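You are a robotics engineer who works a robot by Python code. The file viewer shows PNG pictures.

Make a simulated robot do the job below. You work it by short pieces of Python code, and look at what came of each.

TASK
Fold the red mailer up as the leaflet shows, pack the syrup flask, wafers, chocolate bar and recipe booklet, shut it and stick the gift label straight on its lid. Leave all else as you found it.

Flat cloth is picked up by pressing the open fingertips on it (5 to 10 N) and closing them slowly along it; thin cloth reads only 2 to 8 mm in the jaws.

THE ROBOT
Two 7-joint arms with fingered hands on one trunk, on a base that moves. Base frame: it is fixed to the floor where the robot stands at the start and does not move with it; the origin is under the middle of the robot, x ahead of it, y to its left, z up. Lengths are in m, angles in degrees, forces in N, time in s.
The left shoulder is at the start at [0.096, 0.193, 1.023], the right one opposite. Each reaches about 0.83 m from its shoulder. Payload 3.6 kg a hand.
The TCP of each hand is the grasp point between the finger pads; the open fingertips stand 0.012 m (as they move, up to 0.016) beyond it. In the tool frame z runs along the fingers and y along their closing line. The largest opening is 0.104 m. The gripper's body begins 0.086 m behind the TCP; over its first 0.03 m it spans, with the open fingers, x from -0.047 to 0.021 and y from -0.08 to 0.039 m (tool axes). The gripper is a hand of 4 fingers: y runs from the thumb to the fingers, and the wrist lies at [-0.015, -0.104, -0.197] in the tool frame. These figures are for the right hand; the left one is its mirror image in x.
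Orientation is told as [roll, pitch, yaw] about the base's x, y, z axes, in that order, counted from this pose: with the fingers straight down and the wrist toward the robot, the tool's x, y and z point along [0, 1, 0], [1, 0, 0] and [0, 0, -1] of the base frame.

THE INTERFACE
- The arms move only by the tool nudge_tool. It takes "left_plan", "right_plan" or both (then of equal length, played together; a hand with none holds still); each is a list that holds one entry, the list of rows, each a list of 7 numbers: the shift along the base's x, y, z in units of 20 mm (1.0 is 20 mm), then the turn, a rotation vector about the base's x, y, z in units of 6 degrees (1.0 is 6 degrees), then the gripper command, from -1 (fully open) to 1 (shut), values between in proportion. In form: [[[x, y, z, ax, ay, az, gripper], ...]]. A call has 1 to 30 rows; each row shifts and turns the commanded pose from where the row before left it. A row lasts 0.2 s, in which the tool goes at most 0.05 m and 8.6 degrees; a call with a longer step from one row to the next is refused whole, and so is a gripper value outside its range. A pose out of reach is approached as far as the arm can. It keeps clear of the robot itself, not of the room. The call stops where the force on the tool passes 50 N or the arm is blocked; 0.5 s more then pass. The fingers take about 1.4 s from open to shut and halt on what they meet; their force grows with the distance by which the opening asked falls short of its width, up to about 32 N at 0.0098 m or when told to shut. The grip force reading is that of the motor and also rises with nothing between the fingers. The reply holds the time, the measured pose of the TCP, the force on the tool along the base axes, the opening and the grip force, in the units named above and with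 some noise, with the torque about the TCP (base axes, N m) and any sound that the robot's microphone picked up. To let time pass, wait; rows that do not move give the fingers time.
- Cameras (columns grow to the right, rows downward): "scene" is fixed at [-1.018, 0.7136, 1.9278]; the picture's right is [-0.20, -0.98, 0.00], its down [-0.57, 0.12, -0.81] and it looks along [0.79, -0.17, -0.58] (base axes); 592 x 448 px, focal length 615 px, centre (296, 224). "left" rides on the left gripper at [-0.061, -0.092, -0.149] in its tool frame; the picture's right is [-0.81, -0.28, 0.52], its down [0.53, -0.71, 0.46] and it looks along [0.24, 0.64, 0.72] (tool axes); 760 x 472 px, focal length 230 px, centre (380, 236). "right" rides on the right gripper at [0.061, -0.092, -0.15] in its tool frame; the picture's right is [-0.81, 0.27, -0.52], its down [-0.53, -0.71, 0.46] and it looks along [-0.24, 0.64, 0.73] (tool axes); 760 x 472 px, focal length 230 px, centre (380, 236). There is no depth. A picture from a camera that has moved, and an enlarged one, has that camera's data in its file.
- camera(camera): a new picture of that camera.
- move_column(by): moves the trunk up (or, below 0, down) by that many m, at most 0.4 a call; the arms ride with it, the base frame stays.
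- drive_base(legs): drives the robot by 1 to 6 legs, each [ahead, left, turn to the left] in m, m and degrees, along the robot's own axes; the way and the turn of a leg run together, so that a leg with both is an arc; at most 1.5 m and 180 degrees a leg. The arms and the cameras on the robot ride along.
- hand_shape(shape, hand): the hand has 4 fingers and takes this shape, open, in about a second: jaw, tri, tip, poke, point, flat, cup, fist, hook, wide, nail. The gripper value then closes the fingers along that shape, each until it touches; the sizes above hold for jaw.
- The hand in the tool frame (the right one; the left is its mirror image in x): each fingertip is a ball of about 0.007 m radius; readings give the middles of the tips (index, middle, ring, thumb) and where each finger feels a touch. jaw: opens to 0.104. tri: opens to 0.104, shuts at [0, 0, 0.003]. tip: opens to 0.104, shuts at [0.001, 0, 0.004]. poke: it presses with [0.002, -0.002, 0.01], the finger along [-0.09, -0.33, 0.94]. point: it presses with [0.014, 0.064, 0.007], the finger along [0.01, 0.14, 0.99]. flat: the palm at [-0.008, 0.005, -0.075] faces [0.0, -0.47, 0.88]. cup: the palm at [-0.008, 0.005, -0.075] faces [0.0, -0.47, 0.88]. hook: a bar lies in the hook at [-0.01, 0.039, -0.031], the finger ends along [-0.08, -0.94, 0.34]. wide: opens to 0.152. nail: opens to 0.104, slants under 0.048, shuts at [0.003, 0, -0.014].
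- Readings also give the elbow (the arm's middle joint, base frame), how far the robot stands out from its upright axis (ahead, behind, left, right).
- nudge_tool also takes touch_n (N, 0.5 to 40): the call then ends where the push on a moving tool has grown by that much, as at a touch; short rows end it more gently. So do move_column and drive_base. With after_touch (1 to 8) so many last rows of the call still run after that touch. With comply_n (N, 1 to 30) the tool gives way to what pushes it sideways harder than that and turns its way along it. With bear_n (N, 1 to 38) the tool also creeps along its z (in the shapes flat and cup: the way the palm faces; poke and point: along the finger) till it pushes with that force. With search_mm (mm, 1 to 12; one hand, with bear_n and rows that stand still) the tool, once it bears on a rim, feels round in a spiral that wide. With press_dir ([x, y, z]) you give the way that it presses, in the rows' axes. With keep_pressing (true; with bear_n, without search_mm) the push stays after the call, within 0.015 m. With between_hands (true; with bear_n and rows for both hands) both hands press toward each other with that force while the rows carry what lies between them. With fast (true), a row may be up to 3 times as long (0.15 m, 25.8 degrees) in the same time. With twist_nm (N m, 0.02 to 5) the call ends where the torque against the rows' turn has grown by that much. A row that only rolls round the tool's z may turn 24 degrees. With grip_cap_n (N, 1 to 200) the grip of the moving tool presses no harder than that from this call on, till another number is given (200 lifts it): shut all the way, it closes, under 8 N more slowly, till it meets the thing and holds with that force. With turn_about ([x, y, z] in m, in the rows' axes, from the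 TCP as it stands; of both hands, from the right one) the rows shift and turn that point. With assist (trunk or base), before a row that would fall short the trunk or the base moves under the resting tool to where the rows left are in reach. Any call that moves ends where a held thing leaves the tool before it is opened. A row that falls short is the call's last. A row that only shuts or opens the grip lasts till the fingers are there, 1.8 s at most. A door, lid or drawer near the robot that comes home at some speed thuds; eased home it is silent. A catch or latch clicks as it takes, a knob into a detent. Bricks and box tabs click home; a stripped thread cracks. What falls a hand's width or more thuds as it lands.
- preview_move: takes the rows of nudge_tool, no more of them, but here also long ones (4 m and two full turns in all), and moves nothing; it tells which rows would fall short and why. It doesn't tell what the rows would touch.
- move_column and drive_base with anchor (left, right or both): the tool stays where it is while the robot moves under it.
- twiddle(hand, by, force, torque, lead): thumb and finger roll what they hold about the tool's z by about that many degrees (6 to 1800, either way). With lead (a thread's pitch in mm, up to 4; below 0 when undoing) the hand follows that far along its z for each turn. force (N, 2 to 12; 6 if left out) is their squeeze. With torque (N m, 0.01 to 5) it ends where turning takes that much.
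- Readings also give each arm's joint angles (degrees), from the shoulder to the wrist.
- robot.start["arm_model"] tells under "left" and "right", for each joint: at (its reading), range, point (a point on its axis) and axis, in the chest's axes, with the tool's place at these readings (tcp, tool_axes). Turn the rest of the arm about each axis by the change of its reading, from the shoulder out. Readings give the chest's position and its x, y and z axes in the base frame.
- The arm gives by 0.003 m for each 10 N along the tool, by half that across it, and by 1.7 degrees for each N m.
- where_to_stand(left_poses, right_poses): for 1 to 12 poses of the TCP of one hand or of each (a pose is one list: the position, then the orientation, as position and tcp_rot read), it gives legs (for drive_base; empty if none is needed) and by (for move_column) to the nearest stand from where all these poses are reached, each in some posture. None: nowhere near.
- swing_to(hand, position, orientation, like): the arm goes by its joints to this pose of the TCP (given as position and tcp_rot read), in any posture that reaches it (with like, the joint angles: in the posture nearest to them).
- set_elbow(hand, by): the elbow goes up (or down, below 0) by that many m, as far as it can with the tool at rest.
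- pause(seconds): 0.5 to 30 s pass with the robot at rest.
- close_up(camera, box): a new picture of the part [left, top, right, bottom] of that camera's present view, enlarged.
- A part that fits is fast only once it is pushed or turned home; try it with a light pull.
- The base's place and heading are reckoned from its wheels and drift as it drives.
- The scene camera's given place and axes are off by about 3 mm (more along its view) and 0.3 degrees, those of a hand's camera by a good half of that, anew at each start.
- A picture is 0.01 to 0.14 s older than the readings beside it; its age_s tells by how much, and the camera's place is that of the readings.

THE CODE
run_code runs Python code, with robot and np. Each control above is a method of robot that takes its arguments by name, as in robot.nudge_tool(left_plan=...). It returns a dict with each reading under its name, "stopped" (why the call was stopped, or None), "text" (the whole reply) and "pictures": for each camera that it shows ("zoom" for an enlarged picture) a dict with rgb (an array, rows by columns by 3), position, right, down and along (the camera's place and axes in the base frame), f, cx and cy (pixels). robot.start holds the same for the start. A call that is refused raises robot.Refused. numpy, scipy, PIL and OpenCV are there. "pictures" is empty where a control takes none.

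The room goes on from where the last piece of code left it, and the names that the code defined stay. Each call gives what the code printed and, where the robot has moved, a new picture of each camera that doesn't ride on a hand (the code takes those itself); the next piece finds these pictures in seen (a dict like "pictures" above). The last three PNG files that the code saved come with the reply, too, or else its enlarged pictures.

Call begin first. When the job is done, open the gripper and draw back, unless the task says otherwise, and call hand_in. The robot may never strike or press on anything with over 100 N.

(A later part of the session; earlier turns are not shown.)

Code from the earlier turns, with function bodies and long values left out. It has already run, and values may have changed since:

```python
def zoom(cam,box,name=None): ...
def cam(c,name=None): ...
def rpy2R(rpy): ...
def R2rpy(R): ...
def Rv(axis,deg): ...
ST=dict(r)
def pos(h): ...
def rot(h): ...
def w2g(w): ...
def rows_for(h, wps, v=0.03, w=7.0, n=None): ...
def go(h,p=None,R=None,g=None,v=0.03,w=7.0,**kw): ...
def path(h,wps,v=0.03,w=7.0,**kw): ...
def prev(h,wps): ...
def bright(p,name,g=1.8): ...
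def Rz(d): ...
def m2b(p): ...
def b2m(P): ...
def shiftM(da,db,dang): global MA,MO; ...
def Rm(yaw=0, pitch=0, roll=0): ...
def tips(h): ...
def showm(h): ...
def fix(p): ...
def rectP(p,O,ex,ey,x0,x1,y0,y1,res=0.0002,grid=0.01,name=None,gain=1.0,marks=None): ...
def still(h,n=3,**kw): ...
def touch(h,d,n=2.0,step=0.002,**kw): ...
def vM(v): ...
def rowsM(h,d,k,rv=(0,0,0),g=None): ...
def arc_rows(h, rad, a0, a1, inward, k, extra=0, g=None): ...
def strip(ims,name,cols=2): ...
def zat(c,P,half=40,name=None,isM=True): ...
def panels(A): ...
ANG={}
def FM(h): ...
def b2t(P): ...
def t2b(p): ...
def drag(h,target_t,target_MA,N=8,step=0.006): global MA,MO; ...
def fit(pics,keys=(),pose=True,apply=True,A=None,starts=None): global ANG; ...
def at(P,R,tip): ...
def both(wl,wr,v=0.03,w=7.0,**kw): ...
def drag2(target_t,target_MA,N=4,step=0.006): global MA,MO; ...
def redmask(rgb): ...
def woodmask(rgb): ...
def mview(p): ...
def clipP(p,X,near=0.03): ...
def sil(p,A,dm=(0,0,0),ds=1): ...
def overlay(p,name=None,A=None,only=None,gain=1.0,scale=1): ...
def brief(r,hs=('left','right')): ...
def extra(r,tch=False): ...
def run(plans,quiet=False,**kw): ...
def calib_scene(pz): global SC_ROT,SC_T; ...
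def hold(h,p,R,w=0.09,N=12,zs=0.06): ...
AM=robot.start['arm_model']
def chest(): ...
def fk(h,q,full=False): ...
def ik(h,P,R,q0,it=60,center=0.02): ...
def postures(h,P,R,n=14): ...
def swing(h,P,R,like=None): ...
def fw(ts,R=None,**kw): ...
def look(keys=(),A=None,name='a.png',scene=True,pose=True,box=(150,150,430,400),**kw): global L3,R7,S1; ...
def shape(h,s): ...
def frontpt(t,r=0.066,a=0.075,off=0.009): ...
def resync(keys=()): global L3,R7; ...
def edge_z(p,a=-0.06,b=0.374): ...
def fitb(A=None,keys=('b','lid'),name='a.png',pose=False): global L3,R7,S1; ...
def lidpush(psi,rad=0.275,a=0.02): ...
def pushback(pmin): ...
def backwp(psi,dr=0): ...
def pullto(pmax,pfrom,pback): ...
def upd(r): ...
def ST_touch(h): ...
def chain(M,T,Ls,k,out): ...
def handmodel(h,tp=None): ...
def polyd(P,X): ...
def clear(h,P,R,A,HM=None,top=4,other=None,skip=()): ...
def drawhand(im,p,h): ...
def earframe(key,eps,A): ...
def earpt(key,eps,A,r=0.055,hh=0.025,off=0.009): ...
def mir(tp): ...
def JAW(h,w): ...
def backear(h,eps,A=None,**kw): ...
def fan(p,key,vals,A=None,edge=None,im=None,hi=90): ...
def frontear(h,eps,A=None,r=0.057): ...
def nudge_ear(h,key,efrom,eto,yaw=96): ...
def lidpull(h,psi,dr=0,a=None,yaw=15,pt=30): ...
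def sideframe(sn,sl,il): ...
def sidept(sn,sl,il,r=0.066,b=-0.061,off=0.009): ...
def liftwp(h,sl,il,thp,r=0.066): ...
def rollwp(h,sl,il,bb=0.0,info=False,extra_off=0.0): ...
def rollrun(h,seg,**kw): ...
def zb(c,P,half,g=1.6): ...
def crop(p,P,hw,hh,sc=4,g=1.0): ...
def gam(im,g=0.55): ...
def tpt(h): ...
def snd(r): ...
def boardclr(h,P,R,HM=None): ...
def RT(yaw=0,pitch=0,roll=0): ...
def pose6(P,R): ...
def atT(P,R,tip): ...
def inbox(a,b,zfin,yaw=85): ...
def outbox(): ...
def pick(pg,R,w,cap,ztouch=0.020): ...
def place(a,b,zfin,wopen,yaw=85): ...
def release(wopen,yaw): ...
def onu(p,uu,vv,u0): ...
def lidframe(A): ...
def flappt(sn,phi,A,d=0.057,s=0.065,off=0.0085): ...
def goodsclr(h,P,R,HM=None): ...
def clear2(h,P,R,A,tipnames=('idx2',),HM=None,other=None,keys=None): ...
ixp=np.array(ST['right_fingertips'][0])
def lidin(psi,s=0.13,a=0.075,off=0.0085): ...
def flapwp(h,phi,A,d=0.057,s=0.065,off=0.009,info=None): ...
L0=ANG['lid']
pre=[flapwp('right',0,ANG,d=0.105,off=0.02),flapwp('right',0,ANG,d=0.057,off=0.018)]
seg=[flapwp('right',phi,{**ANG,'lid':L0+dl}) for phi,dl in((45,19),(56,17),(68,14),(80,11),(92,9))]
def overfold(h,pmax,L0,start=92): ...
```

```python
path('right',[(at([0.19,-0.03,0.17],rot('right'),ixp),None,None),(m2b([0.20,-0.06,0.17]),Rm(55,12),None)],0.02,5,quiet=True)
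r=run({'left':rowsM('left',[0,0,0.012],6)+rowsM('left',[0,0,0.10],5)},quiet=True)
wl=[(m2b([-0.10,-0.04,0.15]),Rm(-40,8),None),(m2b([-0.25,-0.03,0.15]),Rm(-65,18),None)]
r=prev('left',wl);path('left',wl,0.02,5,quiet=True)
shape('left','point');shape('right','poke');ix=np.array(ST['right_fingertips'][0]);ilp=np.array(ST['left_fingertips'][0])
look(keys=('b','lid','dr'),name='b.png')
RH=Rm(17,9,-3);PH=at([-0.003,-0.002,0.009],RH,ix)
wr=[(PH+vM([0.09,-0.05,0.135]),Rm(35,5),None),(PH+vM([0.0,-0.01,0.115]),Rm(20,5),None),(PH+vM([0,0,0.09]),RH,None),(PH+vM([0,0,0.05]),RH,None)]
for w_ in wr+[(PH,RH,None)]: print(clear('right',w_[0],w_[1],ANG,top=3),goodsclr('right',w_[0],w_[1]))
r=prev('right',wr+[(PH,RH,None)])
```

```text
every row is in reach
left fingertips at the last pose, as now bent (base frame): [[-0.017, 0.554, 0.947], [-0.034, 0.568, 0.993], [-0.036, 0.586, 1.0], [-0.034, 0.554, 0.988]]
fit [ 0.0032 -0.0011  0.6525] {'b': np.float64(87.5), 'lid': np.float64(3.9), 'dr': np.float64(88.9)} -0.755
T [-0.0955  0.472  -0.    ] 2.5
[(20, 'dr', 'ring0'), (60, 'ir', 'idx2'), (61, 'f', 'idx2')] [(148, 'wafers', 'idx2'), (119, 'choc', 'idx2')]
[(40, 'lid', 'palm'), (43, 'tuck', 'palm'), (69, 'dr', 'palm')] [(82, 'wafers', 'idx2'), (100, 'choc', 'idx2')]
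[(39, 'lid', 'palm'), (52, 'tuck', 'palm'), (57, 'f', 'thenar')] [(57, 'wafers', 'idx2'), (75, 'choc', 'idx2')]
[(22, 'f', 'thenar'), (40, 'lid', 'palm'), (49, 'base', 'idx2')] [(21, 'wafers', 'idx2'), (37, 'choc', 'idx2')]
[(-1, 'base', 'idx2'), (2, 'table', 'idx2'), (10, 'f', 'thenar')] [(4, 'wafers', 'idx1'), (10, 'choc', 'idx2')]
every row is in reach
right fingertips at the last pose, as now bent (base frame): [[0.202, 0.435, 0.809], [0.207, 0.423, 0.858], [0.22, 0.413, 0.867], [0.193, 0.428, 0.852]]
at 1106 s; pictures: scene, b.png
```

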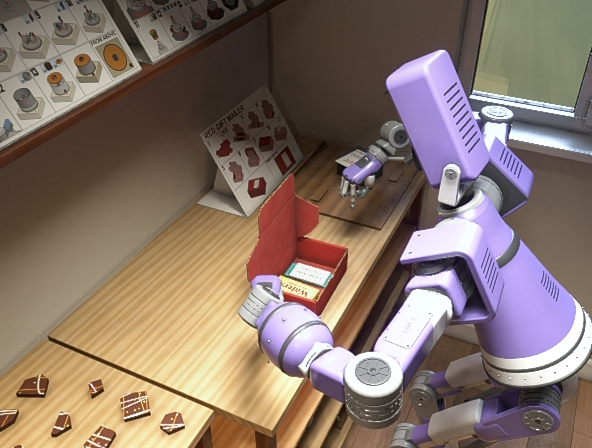

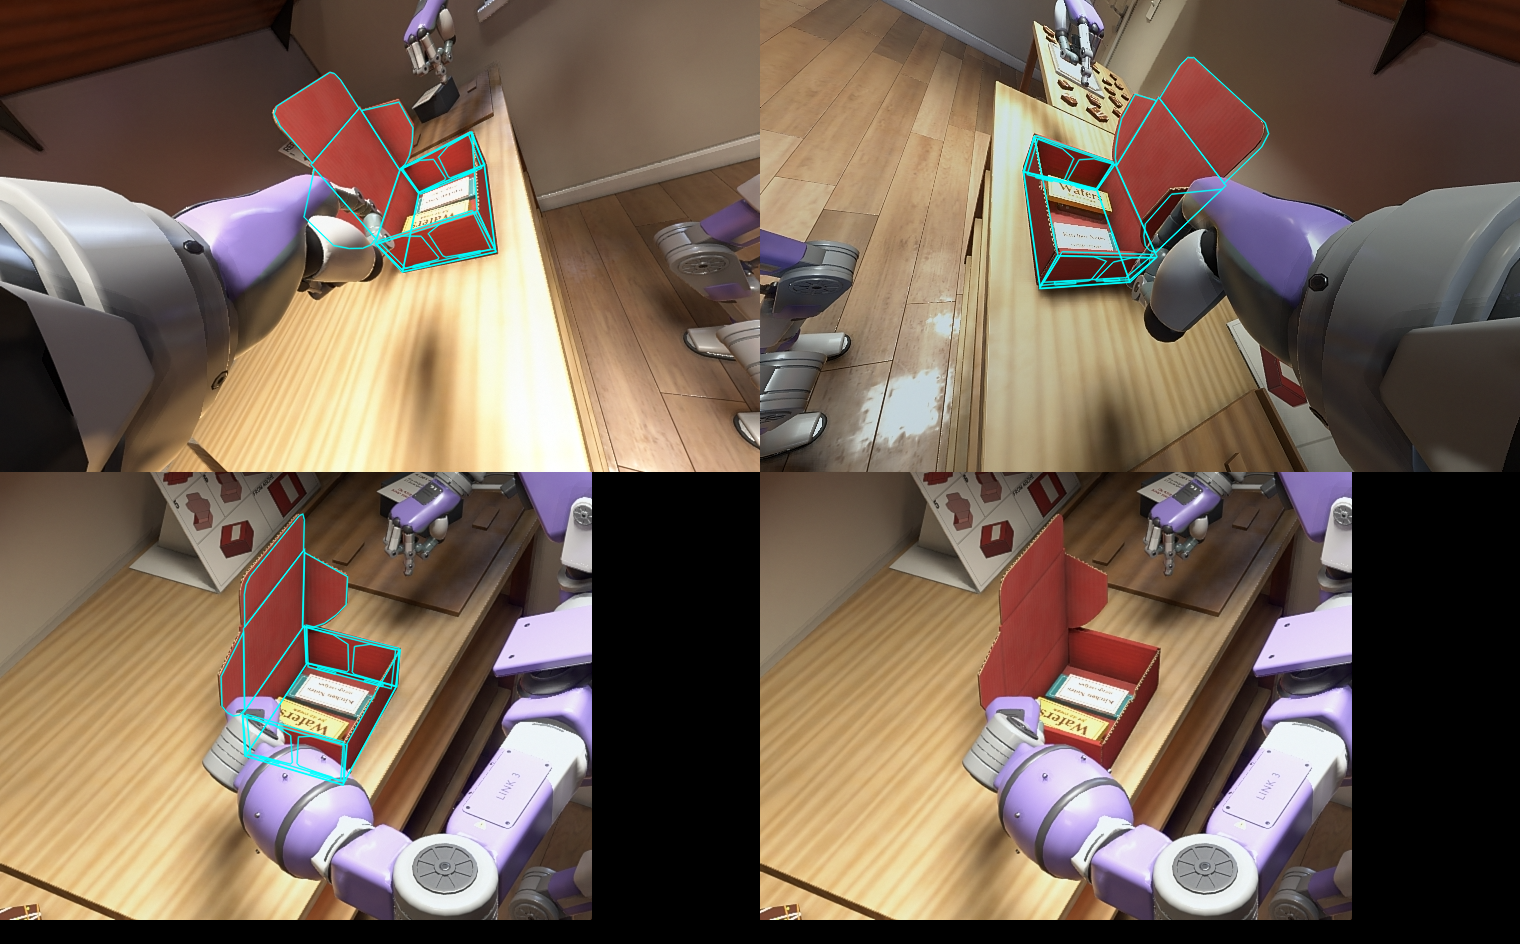

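```python
shiftM(-0.003,0,-0.3)
PH=at([-0.001,-0.002,0.009],RH,ix)
wr=[(PH+vM([0.09,-0.055,0.135]),Rm(35,5),None),(PH+vM([0.0,-0.01,0.115]),Rm(20,5),None),(PH+vM([0,0,0.09]),RH,None),(PH+vM([0,0,0.05]),RH,None)]
path('right',wr,0.02,5,quiet=True)
r=path('right',[(PH+vM([0,0,0.006]),RH,None)],0.004,touch_n=2.5,quiet=True)
r=touch('right',[0,0,-0.012],2.5,step=0.001,quiet=True);tp_=tpt('right');print(tp_)
assert tp_ and tp_[0] is not None and tp_[0][2]<0.007 and all(t is None for t in tp_[1:])
r=still('right',8,bear_n=22,keep_pressing=True,press_dir=[0,0,-1]);print(tpt('right'))
oH=('right',pos('right'),rot('right'),None)
L0=-3.3;Ln=ANG['lid']
pre=[flapwp('left',0,ANG,d=0.115,off=-0.03,info=oH),flapwp('left',0,ANG,d=0.11,off=0.02,info=oH),flapwp('left',0,ANG,d=0.057,off=0.018,info=oH)]
seg=[flapwp('left',phi,{**ANG,'lid':max(Ln,L0+dl)},info=oH) for phi,dl in((0,0),(4,9),(12,14),(24,18),(34,20))]
showm('left');r=prev('left',pre+seg+[flapwp('left',122,ANG,info=oH)])
```

```text
t=1114.3 stopped=stopped in row 8 (right hand): the force on the tool changed by as much as was asked; the commanded pose now lies on the row's line, as far along as the tool got
 right M=[ 0.0007 -0.003   0.0132] rpy=[-3.2, -9.0, 72.9] FM=[-0.6 -0.5  0.3] w=0.0002 gf=0.0
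 right_touch: [[0.0053, 0.0035, 0.0105], -, -, -] | stopped in row 8 (right hand): the force on the tool changed by as much as was asked; the commanded pose now lies on the row's line, as far along as the tool got
[array([-0.0053,  0.0005,  0.0031]), None, None, None]
t=1116.4 stopped=None
 right M=[ 0.0002 -0.002   0.0119] rpy=[-2.9, -10.0, 72.9] FM=[ 3.2 -0.4 21.8] w=0.0002 gf=0.0
 right_touch: [[0.0055, 0.0022, 0.0101], -, -, -]
[array([-0.0058,  0.0003,  0.0021]), None, None, None]
0 [-0.281  0.05   0.115] [(45, 'dl', 'idx2'), (110, 'lid', 'idx2'), (113, 'sl', 'idx2'), (118, 'il', 'idx2')]
0 [-0.276  0.1    0.117] [(36, 'dl', 'idx2'), (103, 'lid', 'idx2'), (111, 'sl', 'idx2'), (114, 'b', 'idx2')]
0 [-0.223  0.098  0.117] [(9, 'dl', 'idx2'), (51, 'lid', 'idx2'), (73, 'sl', 'idx2'), (75, 'b', 'idx2')]
0 [-0.223  0.089  0.116] [(0, 'dl', 'idx2'), (49, 'lid', 'idx2'), (71, 'sl', 'idx2'), (73, 'b', 'idx2')]
4 [-0.223  0.083  0.116] [(0, 'dl', 'idx2'), (49, 'lid', 'idx2'), (71, 'sl', 'idx2'), (73, 'b', 'idx2')]
12 [-0.223  0.069  0.114] [(0, 'dl', 'idx2'), (49, 'lid', 'idx2'), (70, 'sl', 'idx2'), (73, 'b', 'idx2')]
24 [-0.22   0.052  0.109] [(0, 'dl', 'idx2'), (49, 'lid', 'idx2'), (66, 'sl', 'idx2'), (69, 'il', 'idx2')]
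34 [-0.216  0.04   0.104] [(0, 'dl', 'idx2'), (49, 'lid', 'idx2'), (61, 'sl', 'idx2'), (65, 'il', 'idx2')]
left M pos [-0.2502 -0.0273  0.1494] tips
 [[-0.1889 -0.0151  0.1682]
 [-0.2771 -0.028   0.2029]
 [-0.2861 -0.0168  0.2055]
 [-0.2233 -0.0342  0.1844]]
122 [-0.14   0.024  0.109] [(0, 'dl', 'idx2'), (44, 'lid', 'idx2'), (54, 'sl', 'th1'), (57, 'il', 'th1')]
every row is in reach
left fingertips at the last pose, as now bent (base frame): [[0.148, 0.507, 0.943], [0.073, 0.562, 0.953], [0.074, 0.578, 0.954], [0.108, 0.518, 0.949]]
at 1116 s; pictures: scene
```

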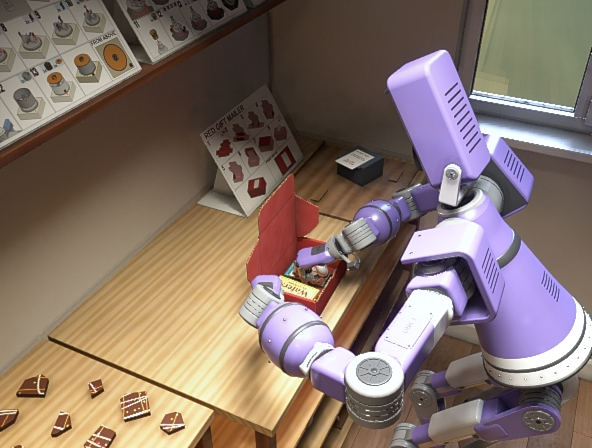

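```python
path('left',pre,0.012,4,quiet=True)
path('left',seg,0.004,3,quiet=True);r=still('left',3);print(tpt('left'))
seg=[flapwp('left',phi,{**ANG,'lid':L0+dl}) for phi,dl in((45,19),(56,17),(68,14),(80,11),(92,9))]
path('left',seg,0.004,3,quiet=True);r=still('left',4);print(tpt('left'))
look(keys=('lid','dl'),A={'lid':L0+10,'dl':90},pose=False)
```

```text
t=1125.4 stopped=None
 left M=[-0.2191  0.0413  0.1028] rpy=[-5.5, -30.0, -19.2] FM=[-1.2  2.6  1.3] w=0.0 gf=0.1
 left_touch: [[-0.018, 0.0677, 0.0055], -, -, -] | right_touch: [[0.0054, 0.0044, 0.01], -, -, -]
[array([-0.1558,  0.0396,  0.1334]), None, None, None]
t=1130.0 stopped=None
 left M=[-0.1688  0.0177  0.106 ] rpy=[-3.9, -31.8, -19.0] FM=[-1.7 -0.5 -0.5] w=0.0957 gf=0.1
 left_touch: [[-0.0122, 0.0691, 0.0046], -, -, -] | right_touch: [[0.0056, 0.0049, 0.0109], -, -, -]
[array([-0.1069,  0.022 ,  0.1392]), None, None, None]
fit [0 0 0] {'lid': np.float64(9.6), 'dl': np.float64(98.0)} -0.794
T [-0.0985  0.4719 -0.    ] 2.2
at 1130 s; pictures: scene, a.png
```

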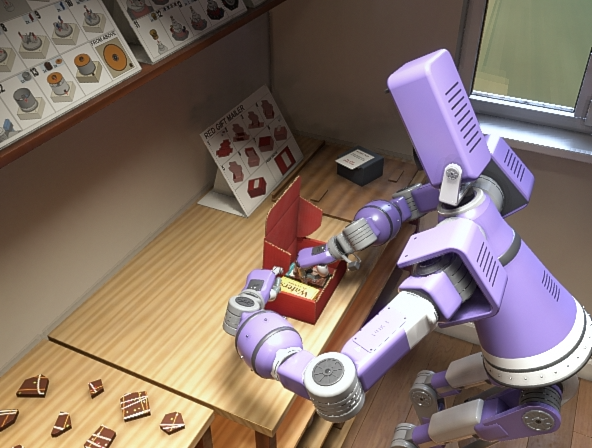

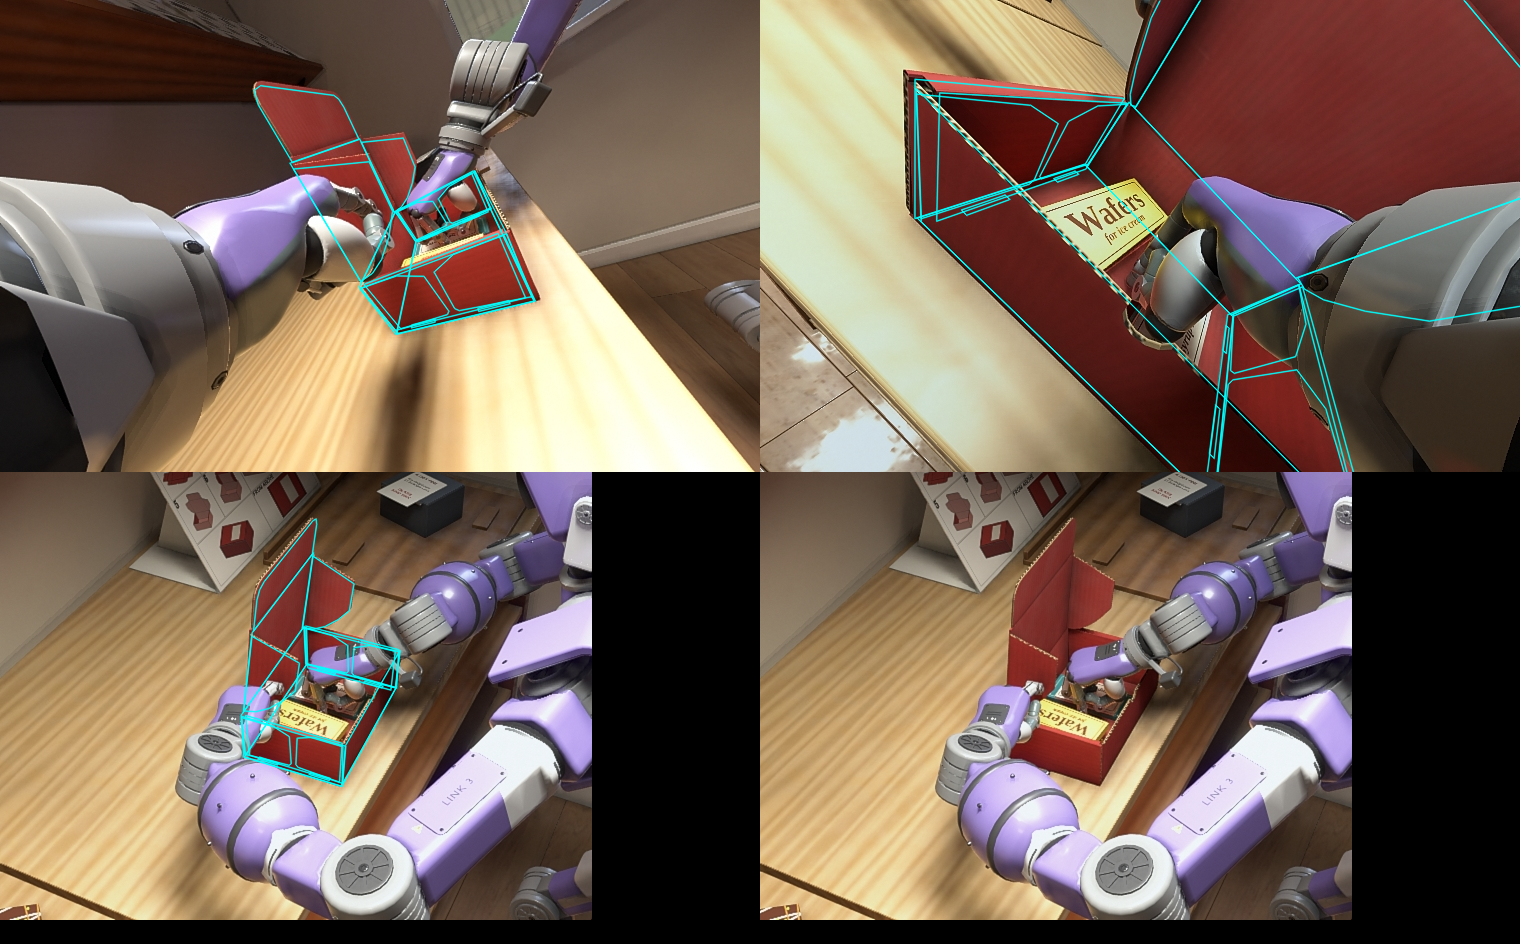

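```python
overfold('left',114,L0)
zz=zat('right',[-0.107,0.05,0.11],70)
strip([overlay(zz),overlay(zat('scene',[-0.107,0.03,0.14],35)),overlay(zat('left',[-0.107,0.03,0.14],90))],'c.png')
```

```text
t=1133.3 stopped=None
 left M=[-0.1462  0.0257  0.114 ] rpy=[-3.8, -31.9, -18.6] FM=[-2.3 -0.4 -0.6] w=0.0 gf=0.0
 left_touch: [[-0.0098, 0.0704, 0.0057], -, -, -] | right_touch: [[0.005, 0.0049, 0.011], -, -, -]
[array([-0.0834,  0.0331,  0.1469]), None, None, None]
fit [0 0 0] {'lid': np.float64(3.1), 'dl': np.float64(129.3)} -0.786
T [-0.0985  0.4719 -0.    ] 2.2
t=1138.9 stopped=None
 left M=[-0.2026  0.0364  0.1078] rpy=[-3.7, -31.7, -18.6] FM=[ 0.   0.1 -0.5] w=0.0 gf=0.1
 right_touch: [[0.0055, 0.0056, 0.0118], -, -, -]
fit [0 0 0] {'lid': np.float64(4.1), 'dl': np.float64(86.8)} -0.846
T [-0.0985  0.4719 -0.    ] 2.2
at 1139 s; pictures: scene, b.png, a.png, c.png
```

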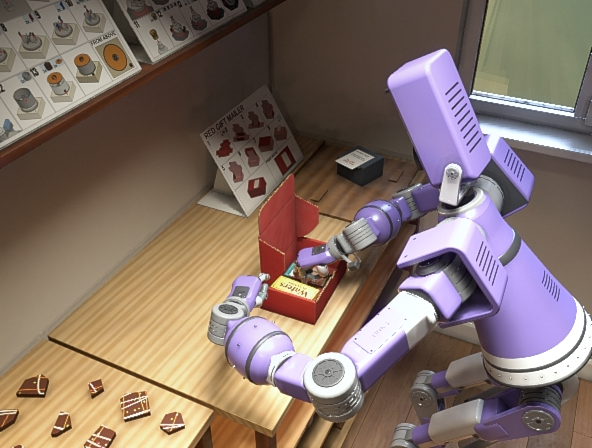

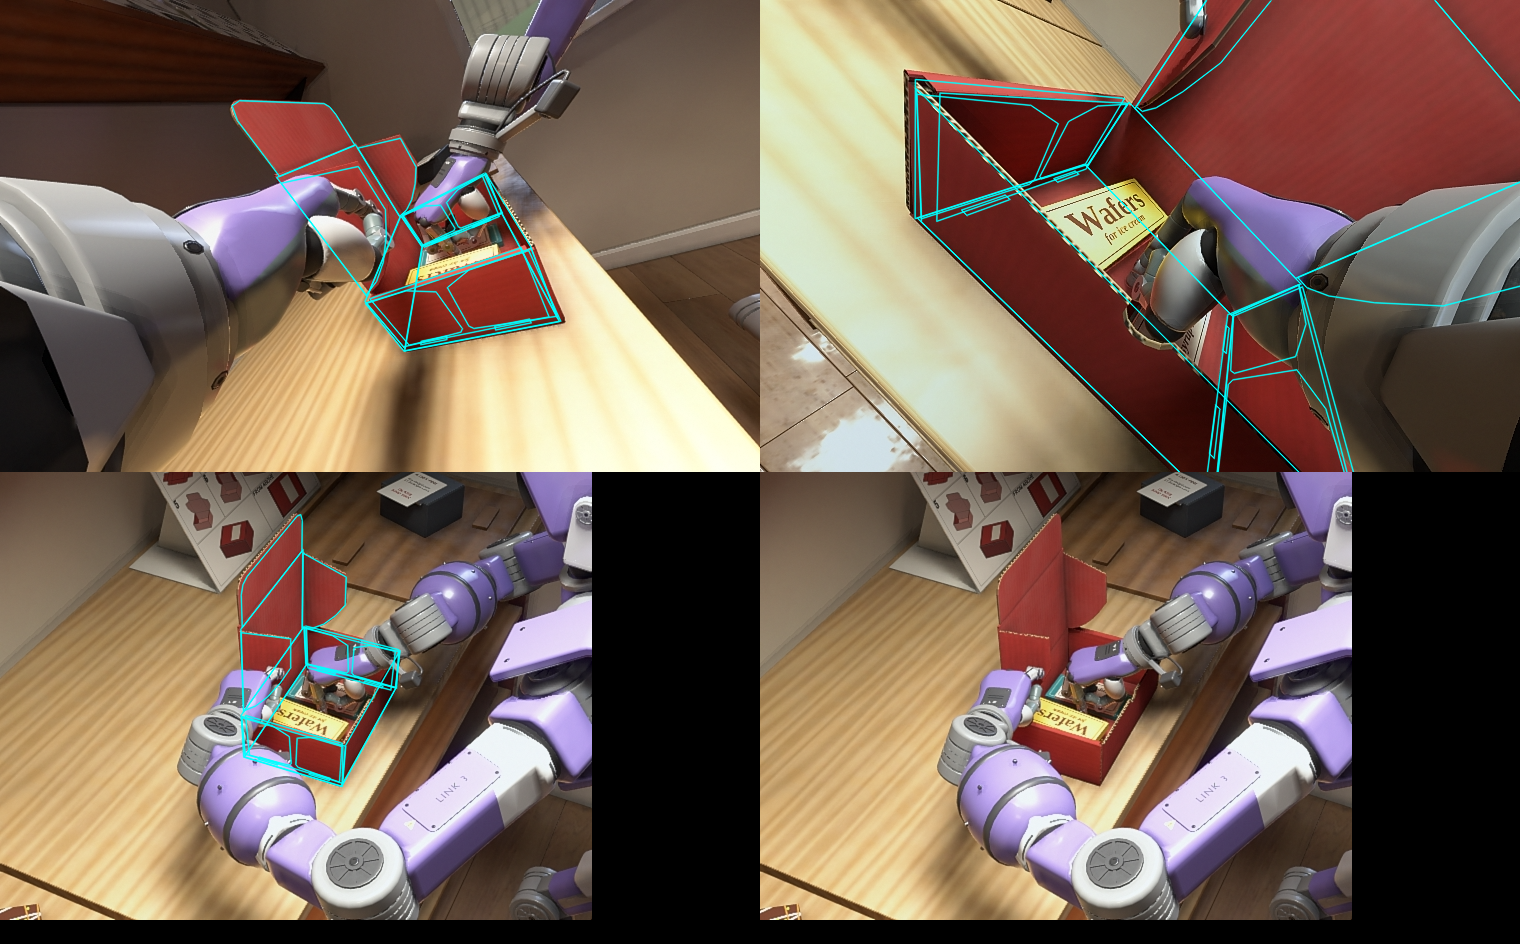

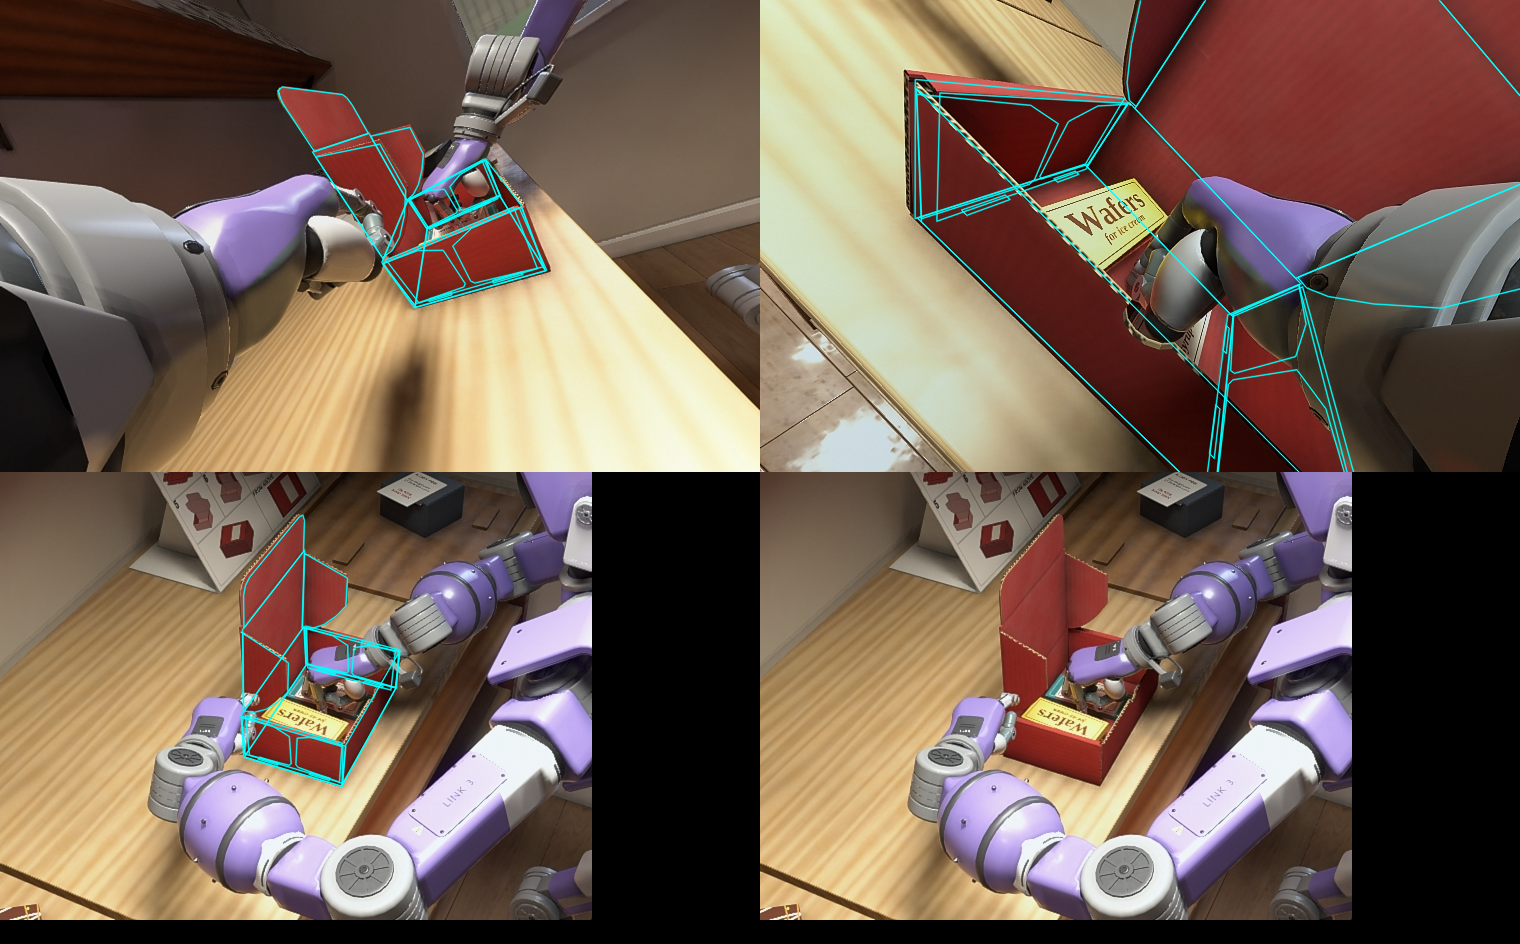

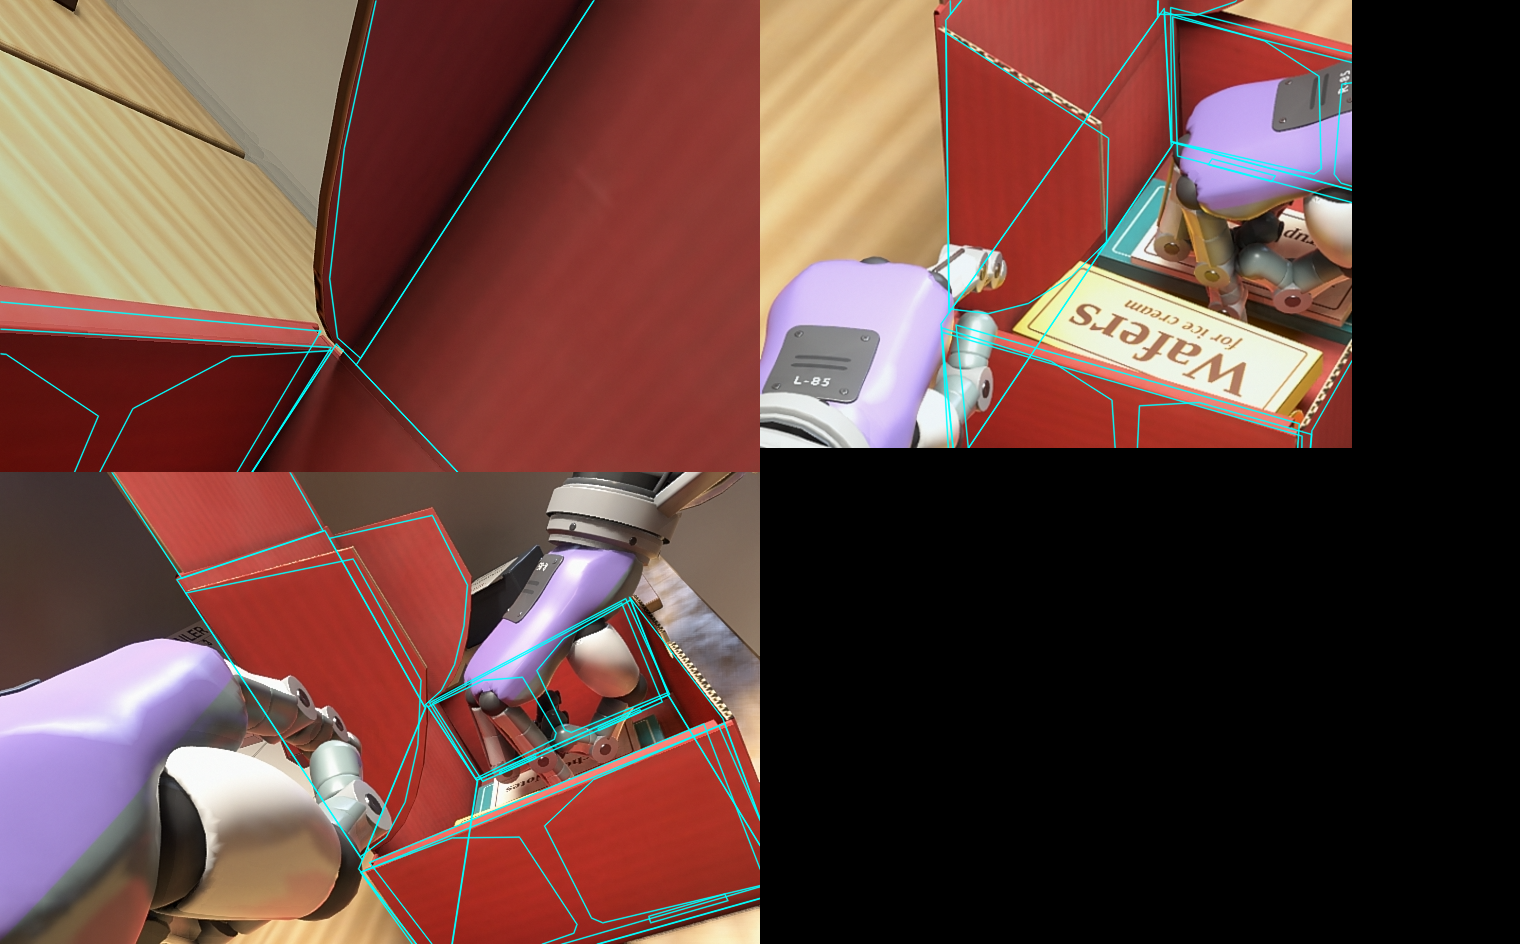

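```python
ANG['dl']=85;shiftM(-0.002,0,0)
path('left',[(at([-0.20,0.0,0.15],rot('left'),ilp),None,None)],0.02,5,quiet=True)
r=run({'right':rowsM('right',[0,0,0.012],6)+rowsM('right',[0,0,0.09],5)},quiet=True)
path('right',[(m2b([0.02,-0.035,0.15]),Rm(25,5),None)],0.02,5,quiet=True)
shape('right','tri');run({'right':rowsM('right',[0,0,0],6,g=w2g(0.035))},quiet=True);print(np.array(ST['right_fingertips']))
def tuckframe(psi,th_):
    A={**ANG,'lid':180-psi-ANG['b'],'tuck':th_};P=panels(A)['tuck'];O=(P[0]+P[1])/2;e=(P[4]+P[5])/2-O;e/=np.linalg.norm(e);return O,e,np.array([0,e[2],-e[1]]),A
def tuckwp(psi,th_,lead=0,r=0.048,a=0.0,g=None):
    O,e,n,A=tuckframe(psi,th_);R=Rm(0,90-psi+th_+lead)
    return (at(O+r*e+[a,0,0],R,[0,0,0.003]),R,g)
q0=np.array(ST['right_joint angles']);print(q0)
for psi,th_,lead in((88,0,5),(88,0,15),(86,35,5),(84,65,-8),(82,100,-20)):
    P,R,_=tuckwp(psi,th_,lead);q,e,mg=ik('right',P,R,q0);q0=q;print(psi,th_,b2m(P).round(3),np.round(q),round(e,4),round(mg),b2m(fk('right',q,True)[2][3]).round(2))
print(ST['trunk travel left (down, up)'] if 'trunk travel left (down, up)' in ST else '')
print(AM['right']['range'])
```

```text
[[ 0.0091  0.0254  0.0035]
 [-0.009   0.0241  0.0041]
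 [-0.025  -0.0071 -0.0561]
 [ 0.     -0.026   0.0031]]
[ 86.   33.8 -53.7 138.5  42.  -98.8  53.3]
88 0 [0.    0.073 0.279] [134.  26. -81. 109.  62. -93.  79.] 0.0 22 [ 0.29 -0.11  0.41]
88 0 [0.    0.072 0.279] [134.  28. -85. 118.  52. -93.  86.] 0.0 22 [ 0.3  -0.11  0.41]
86 35 [0.    0.037 0.268] [ 122.   26.  -91.  138.   11. -110.   95.] 0.0001 5 [ 0.29 -0.1   0.34]
84 65 [0.    0.016 0.245] [ 66.  21. -67. 139. -50. -89.  56.] 0.0001 5 [ 0.27 -0.21  0.1 ]
82 100 [0.    0.011 0.212] [ 50.  24. -67. 122. -93. -68.  86.] 0.0 22 [ 0.28 -0.28  0.06]
[-0.368, 0.168]
[[-66.0, 170.0], [-23.0, 147.0], [-147.0, 147.0], [2.0, 144.0], [-164.0, 164.0], [-115.0, 115.0], [-172.0, 172.0]]
at 1148 s; pictures: scene
```

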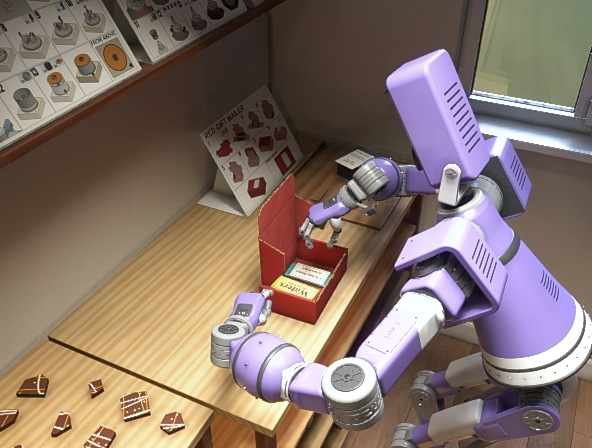

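```python
r=upd(robot.drive_base(legs=[[-0.09,0,0]]));print(r['stopped'],b2t([*r['robot x, y, heading'][:2],0]))
path('left',[(at([-0.20,-0.02,0.16],Rm(-65,25),ilp),Rm(-65,25),None)],0.02,5,quiet=True)
path('right',[(m2b([0.03,-0.07,0.20]),Rm(25,5),None)],0.02,5,quiet=True);still('right',2,quiet=True)
look(keys=('b','lid','tuck'))
psi0=180-ANG['b']-ANG['lid'];print(psi0,ANG['tuck'])
g0=tuckwp(psi0,ANG['tuck'],10)
pre=[(m2b([0.01,-0.02,0.30]),Rm(10,10),None),(g0[0]+vM([0,-0.04,0.07]),g0[1],None),(g0[0]+vM([0,-0.005,0.055]),g0[1],None),g0]
TK=[(psi0,8,14),(psi0-1,16,14),(psi0-1,25,12),(psi0-2,35,8),(psi0-3,50,2),(psi0-4,65,-5),(psi0-5,80,-11),(psi0-5,90,-15),(psi0-6,100,-18)]
for w_ in pre: print(b2m(w_[0]).round(3),clear('right',w_[0],w_[1],ANG,top=3))
r=prev('right',pre);r=prev('right',pre+[tuckwp(*x) for x in TK])
```

```text
None [-0.0971 -0.0824 -0.8   ]
fit [ 0.0032  0.0019 -0.3194] {'b': np.float64(88.4), 'lid': np.float64(3.3), 'tuck': np.float64(-1.1)} -0.796
T [-0.0974  0.4739 -0.    ] 1.9
88.21570938784853 -1.107483098287093
[ 0.01 -0.02  0.3 ] [(54, 'tuck', 'mid1'), (90, 'lid', 'mid2'), (126, 'dr', 'mid2')]
[0.    0.033 0.349] [(43, 'tuck', 'mid2'), (114, 'lid', 'mid2'), (153, 'dl', 'idx2')]
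[0.    0.068 0.334] [(31, 'tuck', 'mid2'), (94, 'lid', 'th2'), (142, 'dl', 'idx2')]
[0.    0.073 0.279] [(9, 'tuck', 'ring1'), (42, 'lid', 'th2'), (107, 'dr', 'mid2')]
every row is in reach
right fingertips at the last pose, as now bent (base frame): [[0.255, 0.524, 1.079], [0.269, 0.512, 1.079], [0.258, 0.469, 1.132], [0.233, 0.477, 1.071]]
every row is in reach
right fingertips at the last pose, as now bent (base frame): [[0.206, 0.454, 1.037], [0.221, 0.444, 1.036], [0.2, 0.386, 1.005], [0.213, 0.448, 0.986]]
at 1153 s; pictures: scene, a.png
```

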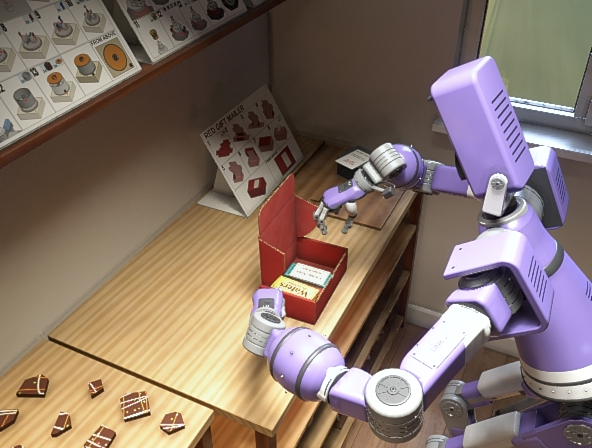

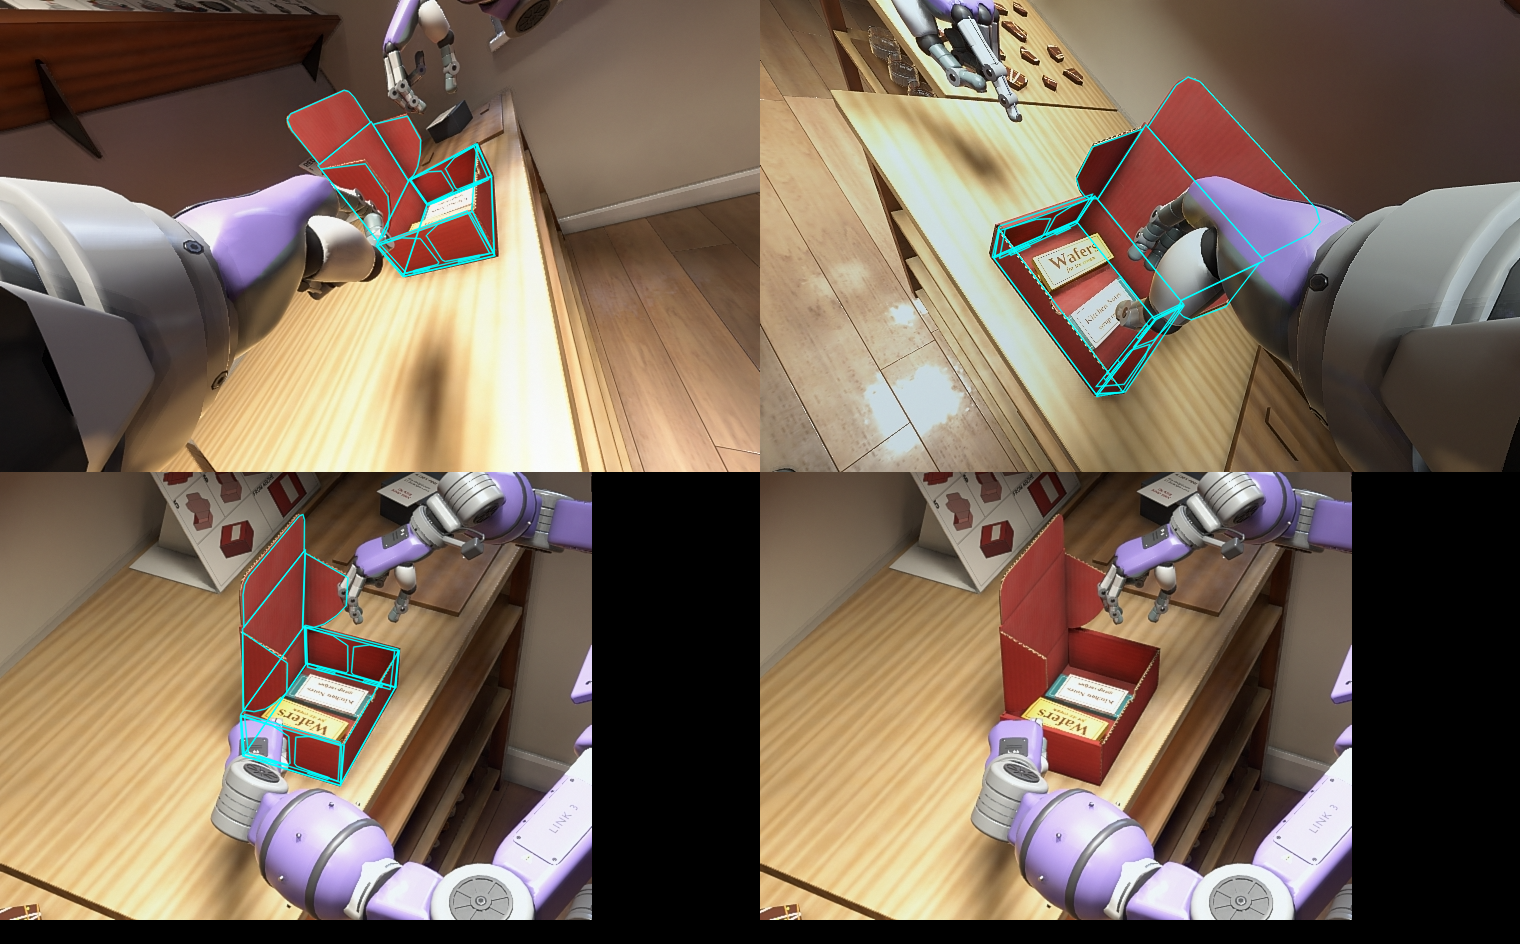

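```python
shiftM(-0.002,-0.001,0)
g0=tuckwp(psi0,0,8)
pre=[(m2b([0.01,-0.03,0.29]),Rm(10,10),None),(g0[0]+vM([0,-0.045,0.05]),g0[1],None),(g0[0]+vM([0,-0.004,0.048]),g0[1],None)]
path('right',pre,0.02,5,quiet=True)
r=path('right',[g0],0.005,touch_n=2,quiet=True)
r=run({'right':rowsM('right',[0,0,0],8,g=1.0)},grip_cap_n=22);print(tpt('right'))
look(keys=('lid','tuck'),pose=False)
```

```text
t=1161.4 stopped=None
 right M=[-0.0003  0.0706  0.2792] rpy=[0.3, -9.8, 55.0] FM=[ 0.3 -0.2 -0.5] w=0.0 gf=22.0
 right_touch: [[0.0113, -0.0035, 0.0025], [-0.0101, -0.0032, 0.0013], -, [0.0005, -0.0064, 0.003]]
[array([-0.0116,  0.0676,  0.2762]), array([0.0098, 0.0677, 0.2773]), None, array([-0.0008,  0.0648,  0.2752])]
fit [0 0 0] {'lid': np.float64(4.3), 'tuck': np.float64(2.3)} -0.82
T [-0.0993  0.4728 -0.    ] 1.9
at 1161 s; pictures: scene, a.png
```

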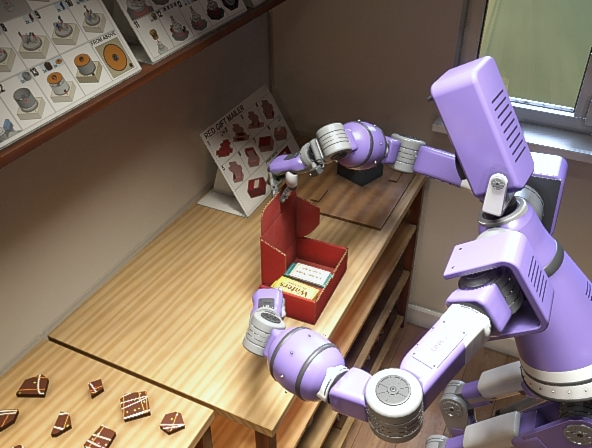

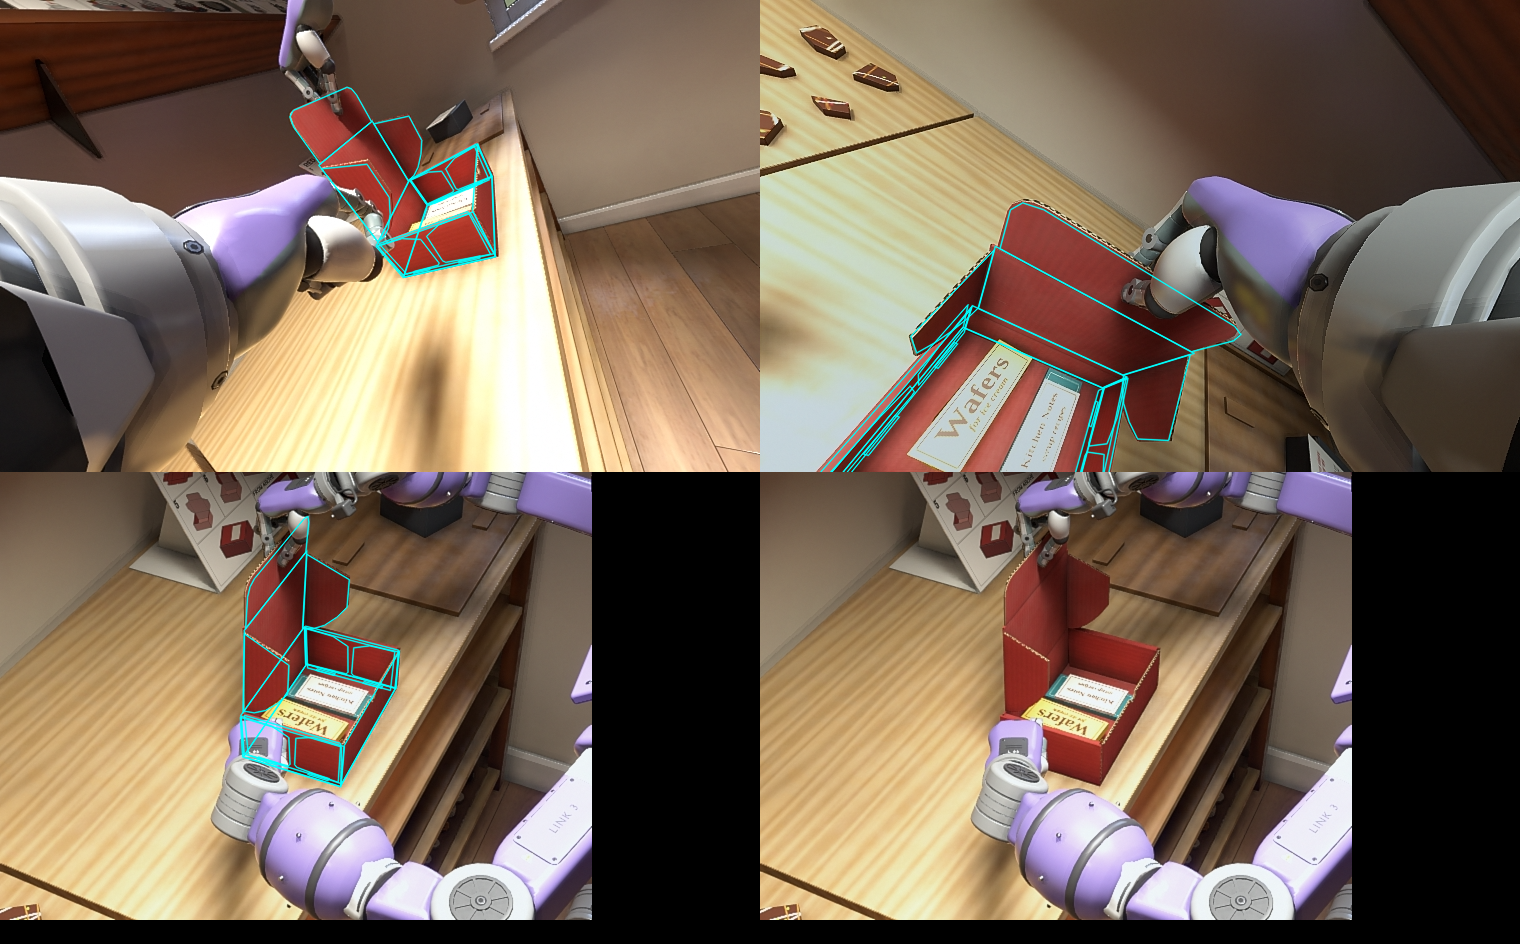

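```python
def tuckwp(psi,th_,lead=0,r=0.048,a=0.0,g=None):
    O,e,n,A=tuckframe(psi,th_);R=Rm(0,90-psi+th_+lead)
    return (at(O+r*e+[a,0,0],R,[0,-0.005,0.003]),R,g)
psi0=87.5
TK=[(psi0,8,14),(psi0-1,16,14),(psi0-1,25,12),(psi0-2,35,8),(psi0-3,50,2),(psi0-4,65,-5),(psi0-5,80,-11),(psi0-5,90,-15),(psi0-6,100,-18)]
r=path('right',[tuckwp(*x) for x in TK[:4]],0.004,3,quiet=True);r=still('right',3);print(tpt('right'))
look(keys=('lid','tuck'),A={'tuck':35,'lid':6},pose=False)
```

```text
t=1166.8 stopped=None
 right M=[-0.0005  0.0387  0.2706] rpy=[-0.1, -47.2, 55.0] FM=[-0.3 -0.7  0.4] w=0.0 gf=22.0
 right_touch: [[0.0109, 0.003, -0.0169], [-0.0109, -0.0004, 0.002], -, [0.0011, -0.0058, 0.0042]]
[array([-0.0115,  0.0283,  0.2843]), array([0.0104, 0.0399, 0.269 ]), None, array([-0.0016,  0.0378,  0.2635])]
fit [0 0 0] {'lid': np.float64(9.5), 'tuck': np.float64(26.5)} -0.648
T [-0.0993  0.4728 -0.    ] 1.9
at 1167 s; pictures: scene, a.png
```

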